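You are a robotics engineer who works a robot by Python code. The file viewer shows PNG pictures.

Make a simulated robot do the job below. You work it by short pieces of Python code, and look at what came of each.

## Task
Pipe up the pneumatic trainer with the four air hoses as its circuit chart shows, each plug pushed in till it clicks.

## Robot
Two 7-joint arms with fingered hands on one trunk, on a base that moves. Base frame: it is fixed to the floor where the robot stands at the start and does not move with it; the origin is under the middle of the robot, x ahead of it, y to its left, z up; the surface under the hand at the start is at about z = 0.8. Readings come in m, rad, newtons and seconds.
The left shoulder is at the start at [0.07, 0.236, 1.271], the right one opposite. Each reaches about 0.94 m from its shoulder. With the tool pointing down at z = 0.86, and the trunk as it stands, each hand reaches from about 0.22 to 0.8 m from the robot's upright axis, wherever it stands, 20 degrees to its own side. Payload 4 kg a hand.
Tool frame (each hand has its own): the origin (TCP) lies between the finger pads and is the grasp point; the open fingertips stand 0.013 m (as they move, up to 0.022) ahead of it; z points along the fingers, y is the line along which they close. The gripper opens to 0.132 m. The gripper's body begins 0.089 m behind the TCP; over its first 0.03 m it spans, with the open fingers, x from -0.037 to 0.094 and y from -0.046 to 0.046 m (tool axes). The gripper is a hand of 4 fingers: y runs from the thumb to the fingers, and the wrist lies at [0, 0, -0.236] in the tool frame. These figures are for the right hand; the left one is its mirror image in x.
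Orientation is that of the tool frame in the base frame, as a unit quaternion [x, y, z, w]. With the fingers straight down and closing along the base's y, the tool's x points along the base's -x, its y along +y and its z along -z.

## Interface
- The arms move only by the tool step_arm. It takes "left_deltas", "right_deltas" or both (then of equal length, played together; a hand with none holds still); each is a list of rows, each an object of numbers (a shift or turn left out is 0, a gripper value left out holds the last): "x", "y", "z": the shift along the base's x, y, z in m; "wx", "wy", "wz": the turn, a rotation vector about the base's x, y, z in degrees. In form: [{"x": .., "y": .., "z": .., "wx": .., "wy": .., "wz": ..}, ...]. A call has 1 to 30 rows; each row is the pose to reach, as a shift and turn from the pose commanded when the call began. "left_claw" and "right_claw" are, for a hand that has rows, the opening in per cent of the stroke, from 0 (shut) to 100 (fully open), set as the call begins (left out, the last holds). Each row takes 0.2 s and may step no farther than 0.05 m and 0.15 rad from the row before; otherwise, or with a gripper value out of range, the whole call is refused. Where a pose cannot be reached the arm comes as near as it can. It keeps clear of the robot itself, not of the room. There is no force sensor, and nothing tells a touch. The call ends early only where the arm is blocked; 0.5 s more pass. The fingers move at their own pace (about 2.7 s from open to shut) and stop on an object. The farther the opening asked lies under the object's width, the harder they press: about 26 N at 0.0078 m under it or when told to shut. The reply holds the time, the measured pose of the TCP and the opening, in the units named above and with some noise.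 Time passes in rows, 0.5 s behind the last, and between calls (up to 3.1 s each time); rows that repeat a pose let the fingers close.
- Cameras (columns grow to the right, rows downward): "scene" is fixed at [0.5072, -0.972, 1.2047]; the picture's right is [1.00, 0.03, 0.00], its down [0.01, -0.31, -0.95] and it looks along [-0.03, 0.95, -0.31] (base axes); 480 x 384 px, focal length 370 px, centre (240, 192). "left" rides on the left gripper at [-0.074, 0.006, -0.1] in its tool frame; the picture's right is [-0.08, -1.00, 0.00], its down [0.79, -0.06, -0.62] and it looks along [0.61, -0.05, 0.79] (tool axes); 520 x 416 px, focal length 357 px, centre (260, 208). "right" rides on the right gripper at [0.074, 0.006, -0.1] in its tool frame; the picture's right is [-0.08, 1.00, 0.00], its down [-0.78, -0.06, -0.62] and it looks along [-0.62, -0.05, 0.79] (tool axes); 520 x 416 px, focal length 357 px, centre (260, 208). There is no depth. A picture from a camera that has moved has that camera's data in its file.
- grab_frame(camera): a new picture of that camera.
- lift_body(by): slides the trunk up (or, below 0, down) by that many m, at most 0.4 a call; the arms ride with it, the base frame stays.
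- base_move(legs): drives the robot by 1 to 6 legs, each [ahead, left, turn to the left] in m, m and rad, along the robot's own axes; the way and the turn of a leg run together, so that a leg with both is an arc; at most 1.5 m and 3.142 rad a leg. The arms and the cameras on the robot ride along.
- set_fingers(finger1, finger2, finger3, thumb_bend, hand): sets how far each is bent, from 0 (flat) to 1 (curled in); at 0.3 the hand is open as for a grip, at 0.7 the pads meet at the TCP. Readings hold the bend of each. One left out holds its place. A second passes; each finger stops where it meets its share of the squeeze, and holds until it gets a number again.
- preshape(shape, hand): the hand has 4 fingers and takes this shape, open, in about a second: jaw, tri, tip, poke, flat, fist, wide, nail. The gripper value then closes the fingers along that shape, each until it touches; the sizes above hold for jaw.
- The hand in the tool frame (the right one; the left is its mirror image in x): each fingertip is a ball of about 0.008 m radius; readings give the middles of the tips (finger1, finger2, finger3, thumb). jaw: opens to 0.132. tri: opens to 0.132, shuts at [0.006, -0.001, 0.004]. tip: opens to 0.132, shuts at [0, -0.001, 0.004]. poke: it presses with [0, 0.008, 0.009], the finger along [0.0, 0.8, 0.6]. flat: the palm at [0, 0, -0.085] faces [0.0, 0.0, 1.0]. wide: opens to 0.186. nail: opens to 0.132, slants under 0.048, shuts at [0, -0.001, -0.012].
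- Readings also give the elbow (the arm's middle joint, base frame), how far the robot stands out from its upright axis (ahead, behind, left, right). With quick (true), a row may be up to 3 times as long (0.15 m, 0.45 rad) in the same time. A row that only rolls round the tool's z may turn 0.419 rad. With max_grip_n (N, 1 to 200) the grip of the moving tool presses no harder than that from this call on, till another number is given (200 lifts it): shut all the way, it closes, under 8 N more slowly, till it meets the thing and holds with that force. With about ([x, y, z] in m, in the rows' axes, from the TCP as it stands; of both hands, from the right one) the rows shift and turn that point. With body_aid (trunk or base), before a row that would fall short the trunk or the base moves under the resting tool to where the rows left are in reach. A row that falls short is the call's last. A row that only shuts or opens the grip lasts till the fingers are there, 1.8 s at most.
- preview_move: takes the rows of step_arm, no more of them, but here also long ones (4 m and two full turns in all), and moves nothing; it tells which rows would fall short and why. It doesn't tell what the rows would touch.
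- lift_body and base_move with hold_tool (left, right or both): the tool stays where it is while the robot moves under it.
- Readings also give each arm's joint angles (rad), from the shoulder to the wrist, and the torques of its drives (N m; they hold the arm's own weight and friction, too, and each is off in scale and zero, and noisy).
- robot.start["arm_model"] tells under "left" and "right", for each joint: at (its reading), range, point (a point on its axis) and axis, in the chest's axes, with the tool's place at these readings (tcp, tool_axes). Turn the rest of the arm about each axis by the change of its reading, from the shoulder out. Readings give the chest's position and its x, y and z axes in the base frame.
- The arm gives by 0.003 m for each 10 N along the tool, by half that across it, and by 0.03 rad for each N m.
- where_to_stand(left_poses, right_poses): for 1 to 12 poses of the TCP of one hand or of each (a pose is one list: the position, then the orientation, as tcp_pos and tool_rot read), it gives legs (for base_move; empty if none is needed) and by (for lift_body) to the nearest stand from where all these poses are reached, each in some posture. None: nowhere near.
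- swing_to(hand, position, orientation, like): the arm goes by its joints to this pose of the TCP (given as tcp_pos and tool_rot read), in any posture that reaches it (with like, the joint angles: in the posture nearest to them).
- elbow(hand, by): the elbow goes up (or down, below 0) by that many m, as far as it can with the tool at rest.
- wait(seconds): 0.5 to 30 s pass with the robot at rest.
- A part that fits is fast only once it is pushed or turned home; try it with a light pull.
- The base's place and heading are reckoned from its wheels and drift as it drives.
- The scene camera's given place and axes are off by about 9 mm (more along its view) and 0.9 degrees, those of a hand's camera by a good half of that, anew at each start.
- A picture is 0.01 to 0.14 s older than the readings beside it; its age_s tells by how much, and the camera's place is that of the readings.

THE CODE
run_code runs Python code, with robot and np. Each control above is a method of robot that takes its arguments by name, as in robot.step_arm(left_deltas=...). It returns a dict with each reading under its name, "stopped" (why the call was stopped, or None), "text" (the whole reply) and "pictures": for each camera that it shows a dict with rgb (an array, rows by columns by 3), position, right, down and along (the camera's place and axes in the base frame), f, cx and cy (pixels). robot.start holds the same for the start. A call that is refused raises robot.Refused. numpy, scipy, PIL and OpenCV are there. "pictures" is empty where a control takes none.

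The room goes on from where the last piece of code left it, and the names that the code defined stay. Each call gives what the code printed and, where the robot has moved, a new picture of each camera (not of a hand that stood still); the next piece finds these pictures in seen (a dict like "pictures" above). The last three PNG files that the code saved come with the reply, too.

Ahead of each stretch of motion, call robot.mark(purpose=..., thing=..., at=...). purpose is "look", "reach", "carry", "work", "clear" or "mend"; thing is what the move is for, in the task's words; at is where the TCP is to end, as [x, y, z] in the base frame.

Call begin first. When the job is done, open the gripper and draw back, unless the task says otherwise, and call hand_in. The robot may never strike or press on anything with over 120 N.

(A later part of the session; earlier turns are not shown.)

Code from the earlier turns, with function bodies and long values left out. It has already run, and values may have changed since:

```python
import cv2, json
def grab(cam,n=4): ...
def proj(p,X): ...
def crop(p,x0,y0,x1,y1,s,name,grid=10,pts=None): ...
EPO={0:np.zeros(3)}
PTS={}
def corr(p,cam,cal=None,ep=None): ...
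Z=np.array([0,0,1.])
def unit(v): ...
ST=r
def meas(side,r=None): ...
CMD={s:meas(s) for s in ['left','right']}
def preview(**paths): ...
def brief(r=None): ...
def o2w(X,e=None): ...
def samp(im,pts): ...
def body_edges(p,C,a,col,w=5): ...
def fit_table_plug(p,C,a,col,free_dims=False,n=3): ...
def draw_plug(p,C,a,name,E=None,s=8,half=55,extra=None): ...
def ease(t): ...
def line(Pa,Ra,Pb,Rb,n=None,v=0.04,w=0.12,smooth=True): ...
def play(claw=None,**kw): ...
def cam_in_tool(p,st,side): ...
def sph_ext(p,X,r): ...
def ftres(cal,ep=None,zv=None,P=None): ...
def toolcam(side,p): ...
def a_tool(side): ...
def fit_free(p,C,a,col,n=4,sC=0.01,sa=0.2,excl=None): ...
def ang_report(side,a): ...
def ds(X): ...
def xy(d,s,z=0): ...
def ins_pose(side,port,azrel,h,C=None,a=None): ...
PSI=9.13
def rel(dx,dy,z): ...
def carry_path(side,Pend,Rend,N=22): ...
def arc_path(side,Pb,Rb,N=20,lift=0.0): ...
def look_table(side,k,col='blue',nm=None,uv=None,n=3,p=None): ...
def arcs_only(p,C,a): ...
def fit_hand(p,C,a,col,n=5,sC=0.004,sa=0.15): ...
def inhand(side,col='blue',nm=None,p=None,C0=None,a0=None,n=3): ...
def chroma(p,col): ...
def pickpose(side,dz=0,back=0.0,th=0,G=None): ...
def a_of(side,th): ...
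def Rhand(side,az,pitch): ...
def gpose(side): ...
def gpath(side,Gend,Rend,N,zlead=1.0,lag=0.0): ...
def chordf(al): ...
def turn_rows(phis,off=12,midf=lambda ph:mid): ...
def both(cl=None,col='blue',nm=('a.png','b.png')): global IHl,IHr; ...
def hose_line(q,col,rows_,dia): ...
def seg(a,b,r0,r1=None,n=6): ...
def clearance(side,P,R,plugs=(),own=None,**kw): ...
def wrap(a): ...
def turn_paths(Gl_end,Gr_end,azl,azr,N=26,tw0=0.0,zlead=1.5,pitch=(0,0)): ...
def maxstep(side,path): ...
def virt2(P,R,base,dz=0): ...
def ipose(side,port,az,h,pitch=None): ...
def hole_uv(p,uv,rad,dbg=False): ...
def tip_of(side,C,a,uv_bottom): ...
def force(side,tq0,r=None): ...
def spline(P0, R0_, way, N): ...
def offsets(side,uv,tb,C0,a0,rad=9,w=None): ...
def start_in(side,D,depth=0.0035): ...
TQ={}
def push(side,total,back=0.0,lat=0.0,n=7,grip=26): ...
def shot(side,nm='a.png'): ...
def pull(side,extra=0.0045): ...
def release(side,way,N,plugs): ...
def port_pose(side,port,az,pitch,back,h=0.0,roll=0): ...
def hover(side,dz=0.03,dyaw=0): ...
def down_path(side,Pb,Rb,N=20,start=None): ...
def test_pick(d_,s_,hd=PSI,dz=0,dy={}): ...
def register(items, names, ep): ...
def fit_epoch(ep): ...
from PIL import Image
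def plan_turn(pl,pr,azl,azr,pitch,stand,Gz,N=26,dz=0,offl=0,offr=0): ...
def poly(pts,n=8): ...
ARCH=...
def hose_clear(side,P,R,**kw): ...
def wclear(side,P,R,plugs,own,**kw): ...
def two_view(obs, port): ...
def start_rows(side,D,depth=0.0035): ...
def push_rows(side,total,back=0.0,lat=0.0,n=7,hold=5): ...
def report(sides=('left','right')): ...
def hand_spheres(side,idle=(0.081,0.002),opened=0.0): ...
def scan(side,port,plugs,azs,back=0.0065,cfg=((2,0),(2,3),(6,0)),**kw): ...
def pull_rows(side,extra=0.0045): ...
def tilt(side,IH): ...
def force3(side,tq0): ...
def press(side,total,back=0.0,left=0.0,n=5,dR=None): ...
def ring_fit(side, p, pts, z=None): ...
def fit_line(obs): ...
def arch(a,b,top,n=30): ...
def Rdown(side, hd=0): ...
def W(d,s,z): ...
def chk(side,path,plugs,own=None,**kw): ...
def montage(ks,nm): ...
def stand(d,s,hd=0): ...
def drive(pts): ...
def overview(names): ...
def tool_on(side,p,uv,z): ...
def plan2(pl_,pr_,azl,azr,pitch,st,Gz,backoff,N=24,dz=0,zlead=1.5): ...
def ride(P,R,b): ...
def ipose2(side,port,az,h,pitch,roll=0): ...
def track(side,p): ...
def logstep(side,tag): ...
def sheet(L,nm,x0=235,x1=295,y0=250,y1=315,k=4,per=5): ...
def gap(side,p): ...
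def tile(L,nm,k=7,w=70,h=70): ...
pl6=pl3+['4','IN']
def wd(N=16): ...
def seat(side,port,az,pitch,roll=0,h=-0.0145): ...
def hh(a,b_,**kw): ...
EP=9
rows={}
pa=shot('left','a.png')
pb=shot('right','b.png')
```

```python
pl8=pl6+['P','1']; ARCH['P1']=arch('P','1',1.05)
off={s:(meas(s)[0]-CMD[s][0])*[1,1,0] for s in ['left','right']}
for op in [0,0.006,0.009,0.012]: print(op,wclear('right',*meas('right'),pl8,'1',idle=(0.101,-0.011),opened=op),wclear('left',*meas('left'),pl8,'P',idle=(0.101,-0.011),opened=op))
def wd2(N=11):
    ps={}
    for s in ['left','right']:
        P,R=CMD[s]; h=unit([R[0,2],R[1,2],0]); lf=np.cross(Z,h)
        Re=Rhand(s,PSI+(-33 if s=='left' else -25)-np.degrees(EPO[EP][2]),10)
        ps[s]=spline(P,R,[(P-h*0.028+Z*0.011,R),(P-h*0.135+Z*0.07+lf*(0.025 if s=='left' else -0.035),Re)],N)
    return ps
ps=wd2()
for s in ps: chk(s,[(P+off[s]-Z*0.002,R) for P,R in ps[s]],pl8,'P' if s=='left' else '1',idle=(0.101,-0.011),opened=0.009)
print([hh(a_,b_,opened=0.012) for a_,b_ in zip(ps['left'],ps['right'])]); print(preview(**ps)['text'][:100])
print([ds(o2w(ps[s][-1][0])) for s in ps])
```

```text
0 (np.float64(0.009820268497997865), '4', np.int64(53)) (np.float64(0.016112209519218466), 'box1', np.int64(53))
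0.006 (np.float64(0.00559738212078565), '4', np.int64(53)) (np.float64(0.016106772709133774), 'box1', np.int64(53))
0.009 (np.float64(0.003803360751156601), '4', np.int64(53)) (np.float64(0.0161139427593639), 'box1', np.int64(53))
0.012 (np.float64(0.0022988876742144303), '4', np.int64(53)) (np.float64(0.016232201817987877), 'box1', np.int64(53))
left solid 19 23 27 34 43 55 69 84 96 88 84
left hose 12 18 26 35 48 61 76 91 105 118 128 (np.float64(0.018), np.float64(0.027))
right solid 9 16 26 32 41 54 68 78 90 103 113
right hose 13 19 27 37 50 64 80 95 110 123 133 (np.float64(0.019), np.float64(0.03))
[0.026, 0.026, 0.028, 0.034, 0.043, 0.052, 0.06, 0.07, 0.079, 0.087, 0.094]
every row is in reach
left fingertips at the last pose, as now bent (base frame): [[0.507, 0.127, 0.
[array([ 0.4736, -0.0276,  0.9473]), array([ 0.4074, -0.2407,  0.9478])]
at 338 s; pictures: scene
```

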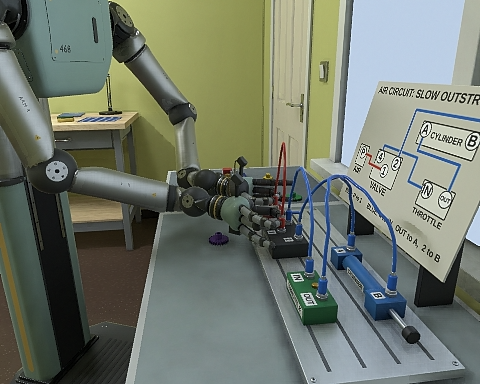

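```python
robot.mark(purpose='clear',thing='red hose (P to 1)',at=ps['right'][-1][0].tolist())
r=play(claw={'left':21,'right':18},**{s:[(CMD[s][0]-Z*0.0018,CMD[s][1])]*4 for s in ['left','right']},max_grip_n=8)
print(r['left_gripper_width'],r['right_gripper_width'])
if r['left_gripper_width']>0.022 and r['right_gripper_width']>0.019:
    pa=shot('left','a.png'); pb=shot('right','b.png'); print(gap('left',pa),gap('right',pb))
    ps=wd2()
    r=play(**{s:ps[s][:5] for s in ps})
    r=play(claw={'left':55,'right':55},**{s:ps[s][5:] for s in ps}); brief()
```

```text
0.0269 0.0241
3.7 4.3
t 342.5 base [-0.0495, 0.0216, -0.238] trunk [-0.813, 0.127]
left [0.4687 0.047  0.9455] err mm [-0.1 -2.6  0. ] deg [0.43 0.02 0.17] w 0.072 q [ 0.35  0.82 -1.59  2.06  1.23 -0.42  1.99] elb [0.21 0.44 1.09]
right [ 0.438  -0.1737  0.9466] err mm [-0.9 -2.2  0.6] deg [0.14 0.13 0.11] w 0.0757 q [-0.02  0.31 -1.08  1.91  1.13 -0.31  1.58] elb [-0.05 -0.3   0.99]
at 343 s; pictures: scene, right, left, a.png, b.png
```

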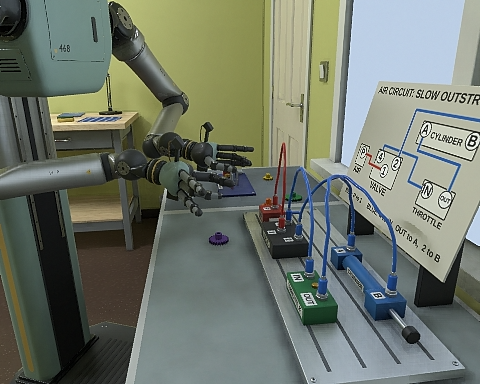

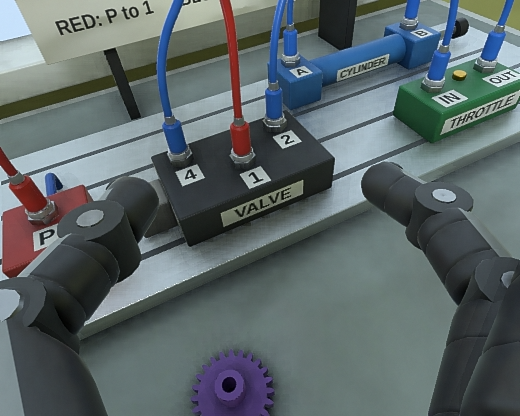

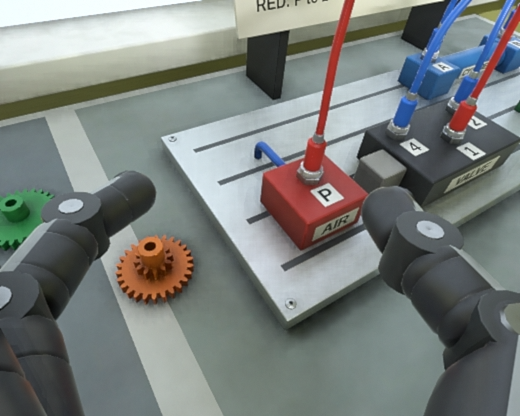

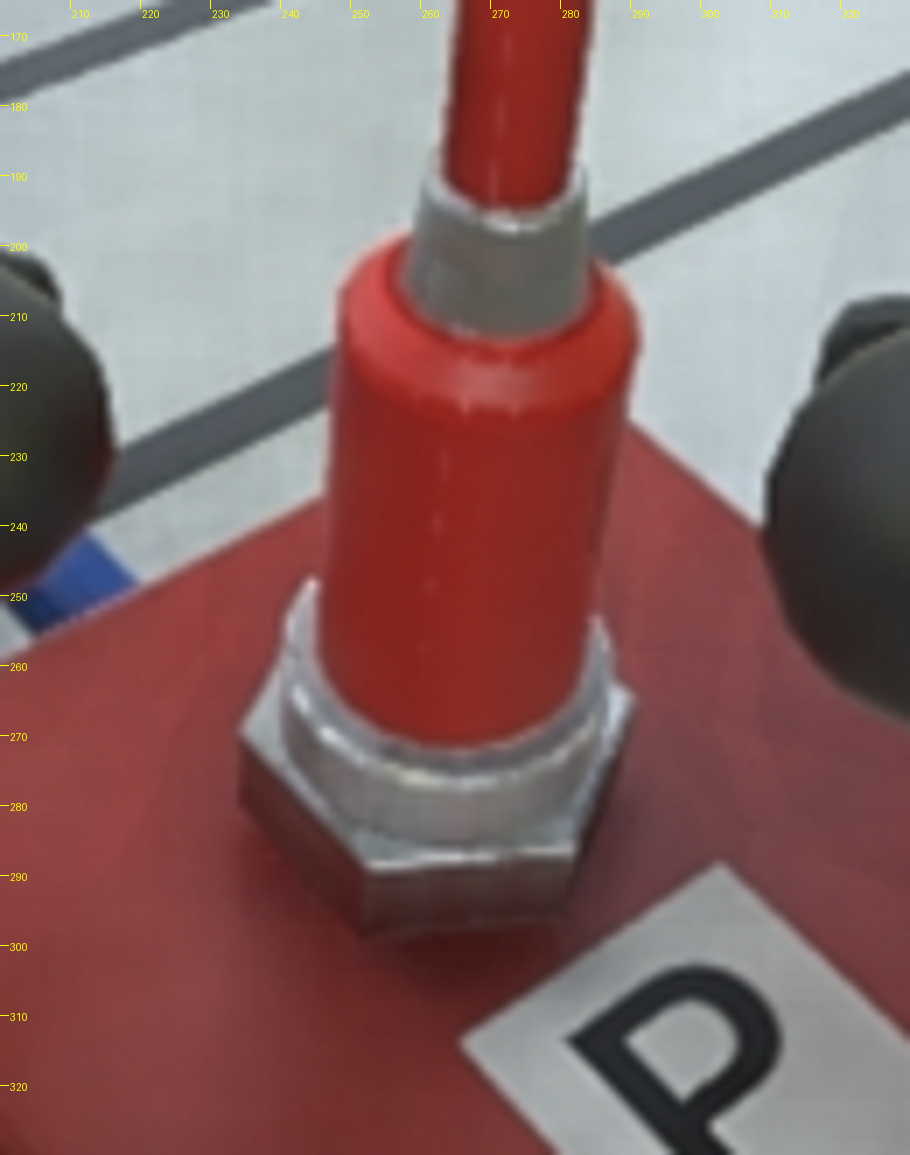

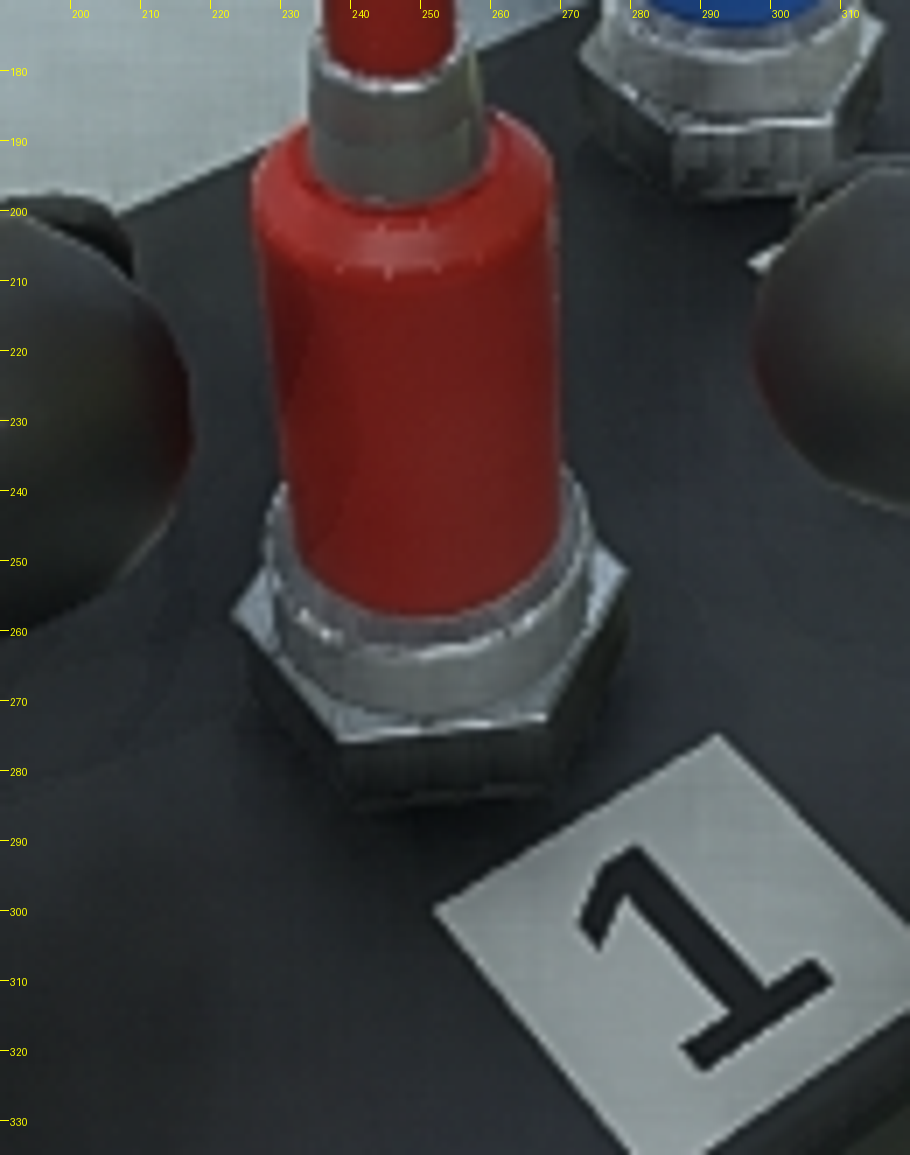

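```python
pl=grab('left',6); pr=grab('right',6); sc=grab('scene',8)
ql=corr(pl,'left',None,EPO[EP]); qr=corr(pr,'right',None,EPO[EP])
ims=[]
for k,p,q in [('P',pl,ql),('4',pr,qr),('1',pr,qr),('2',pr,qr),('IN',pr,qr),('OUT',pr,qr),('A',pr,qr),('B',pr,qr)]:
    u,v=proj(q,PTS[k]); im=cv2.getRectSubPix(p['rgb'],(44,56),(float(u),float(v)-8)); im=cv2.resize(im,None,fx=7,fy=7,interpolation=cv2.INTER_CUBIC); cv2.putText(im,k,(4,24),0,0.9,(255,255,0),2); ims.append(im)
Image.fromarray(np.vstack([np.hstack(ims[:4]),np.hstack(ims[4:])])).save('a.png')
crop(sc,240,70,480,350,4,'b.png')
```

```text
at 343 s; pictures: a.png, b.png
```

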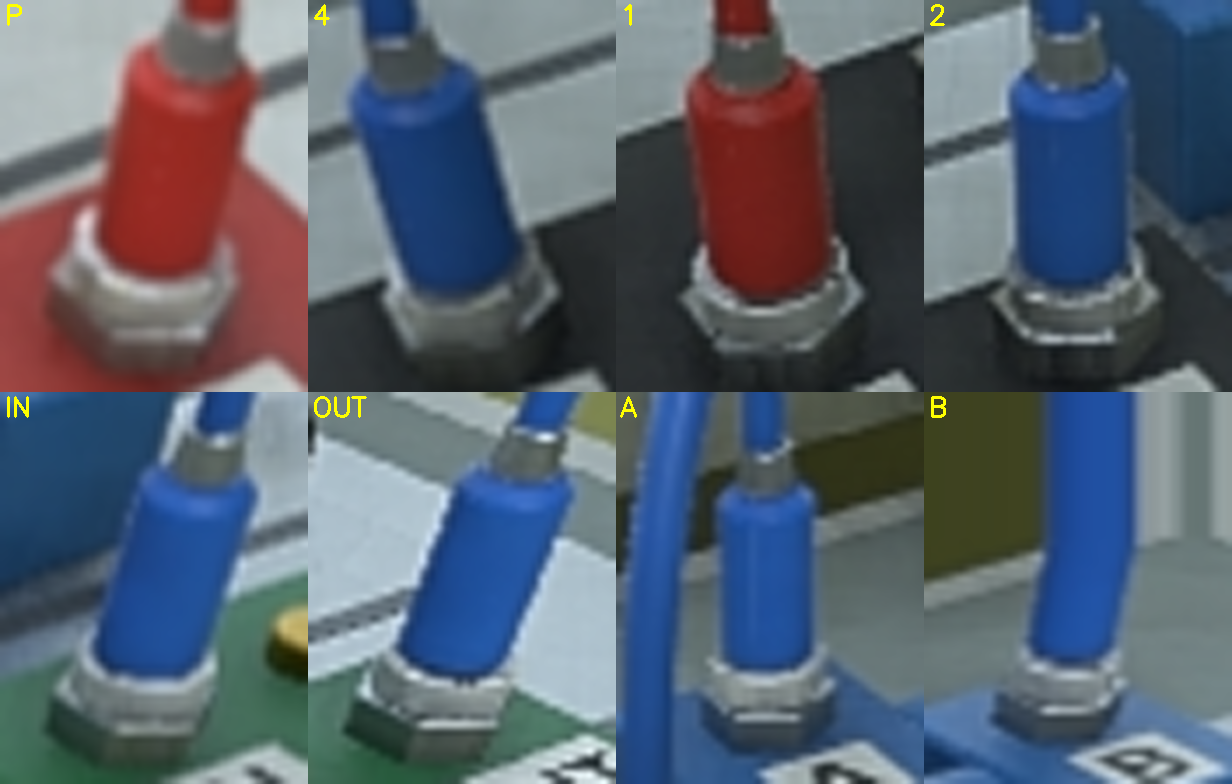

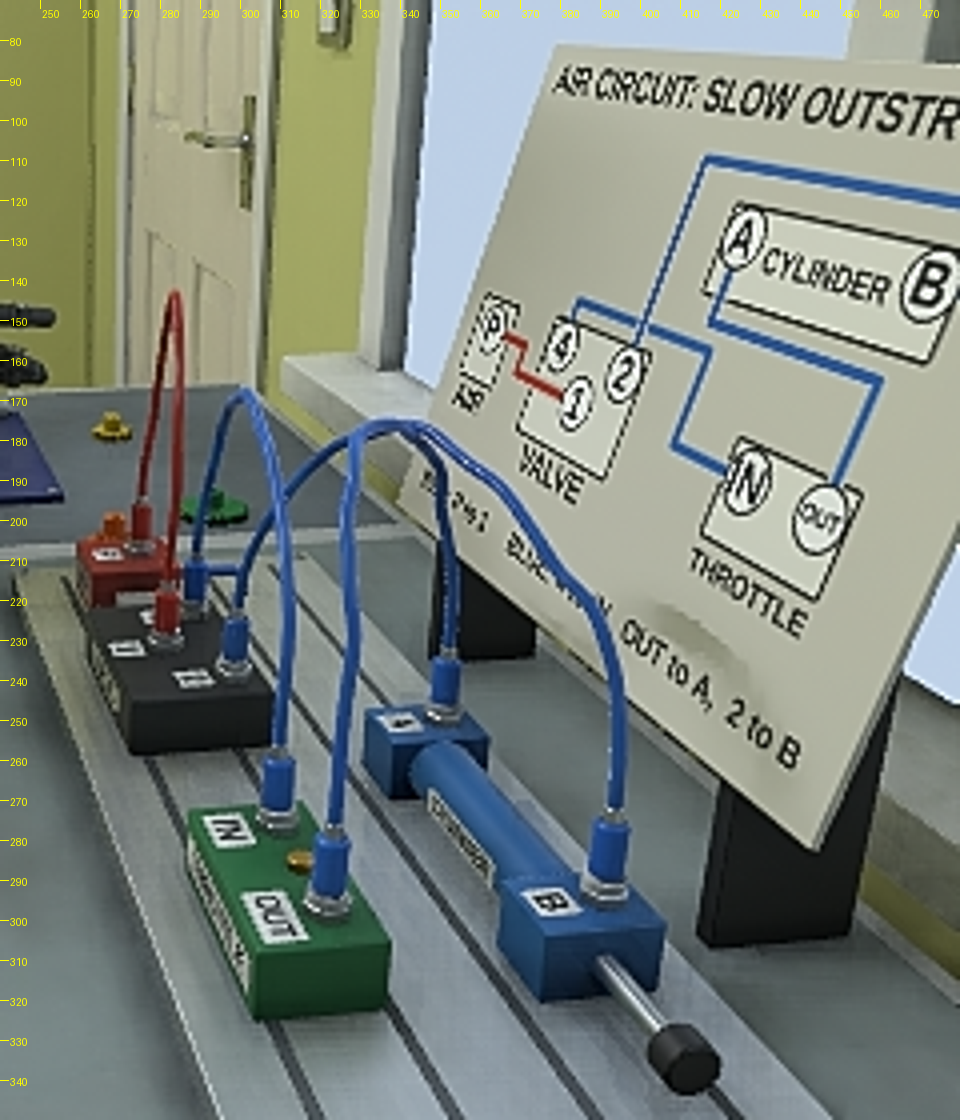

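Request:
hand_in()

```text
Handed in.
```

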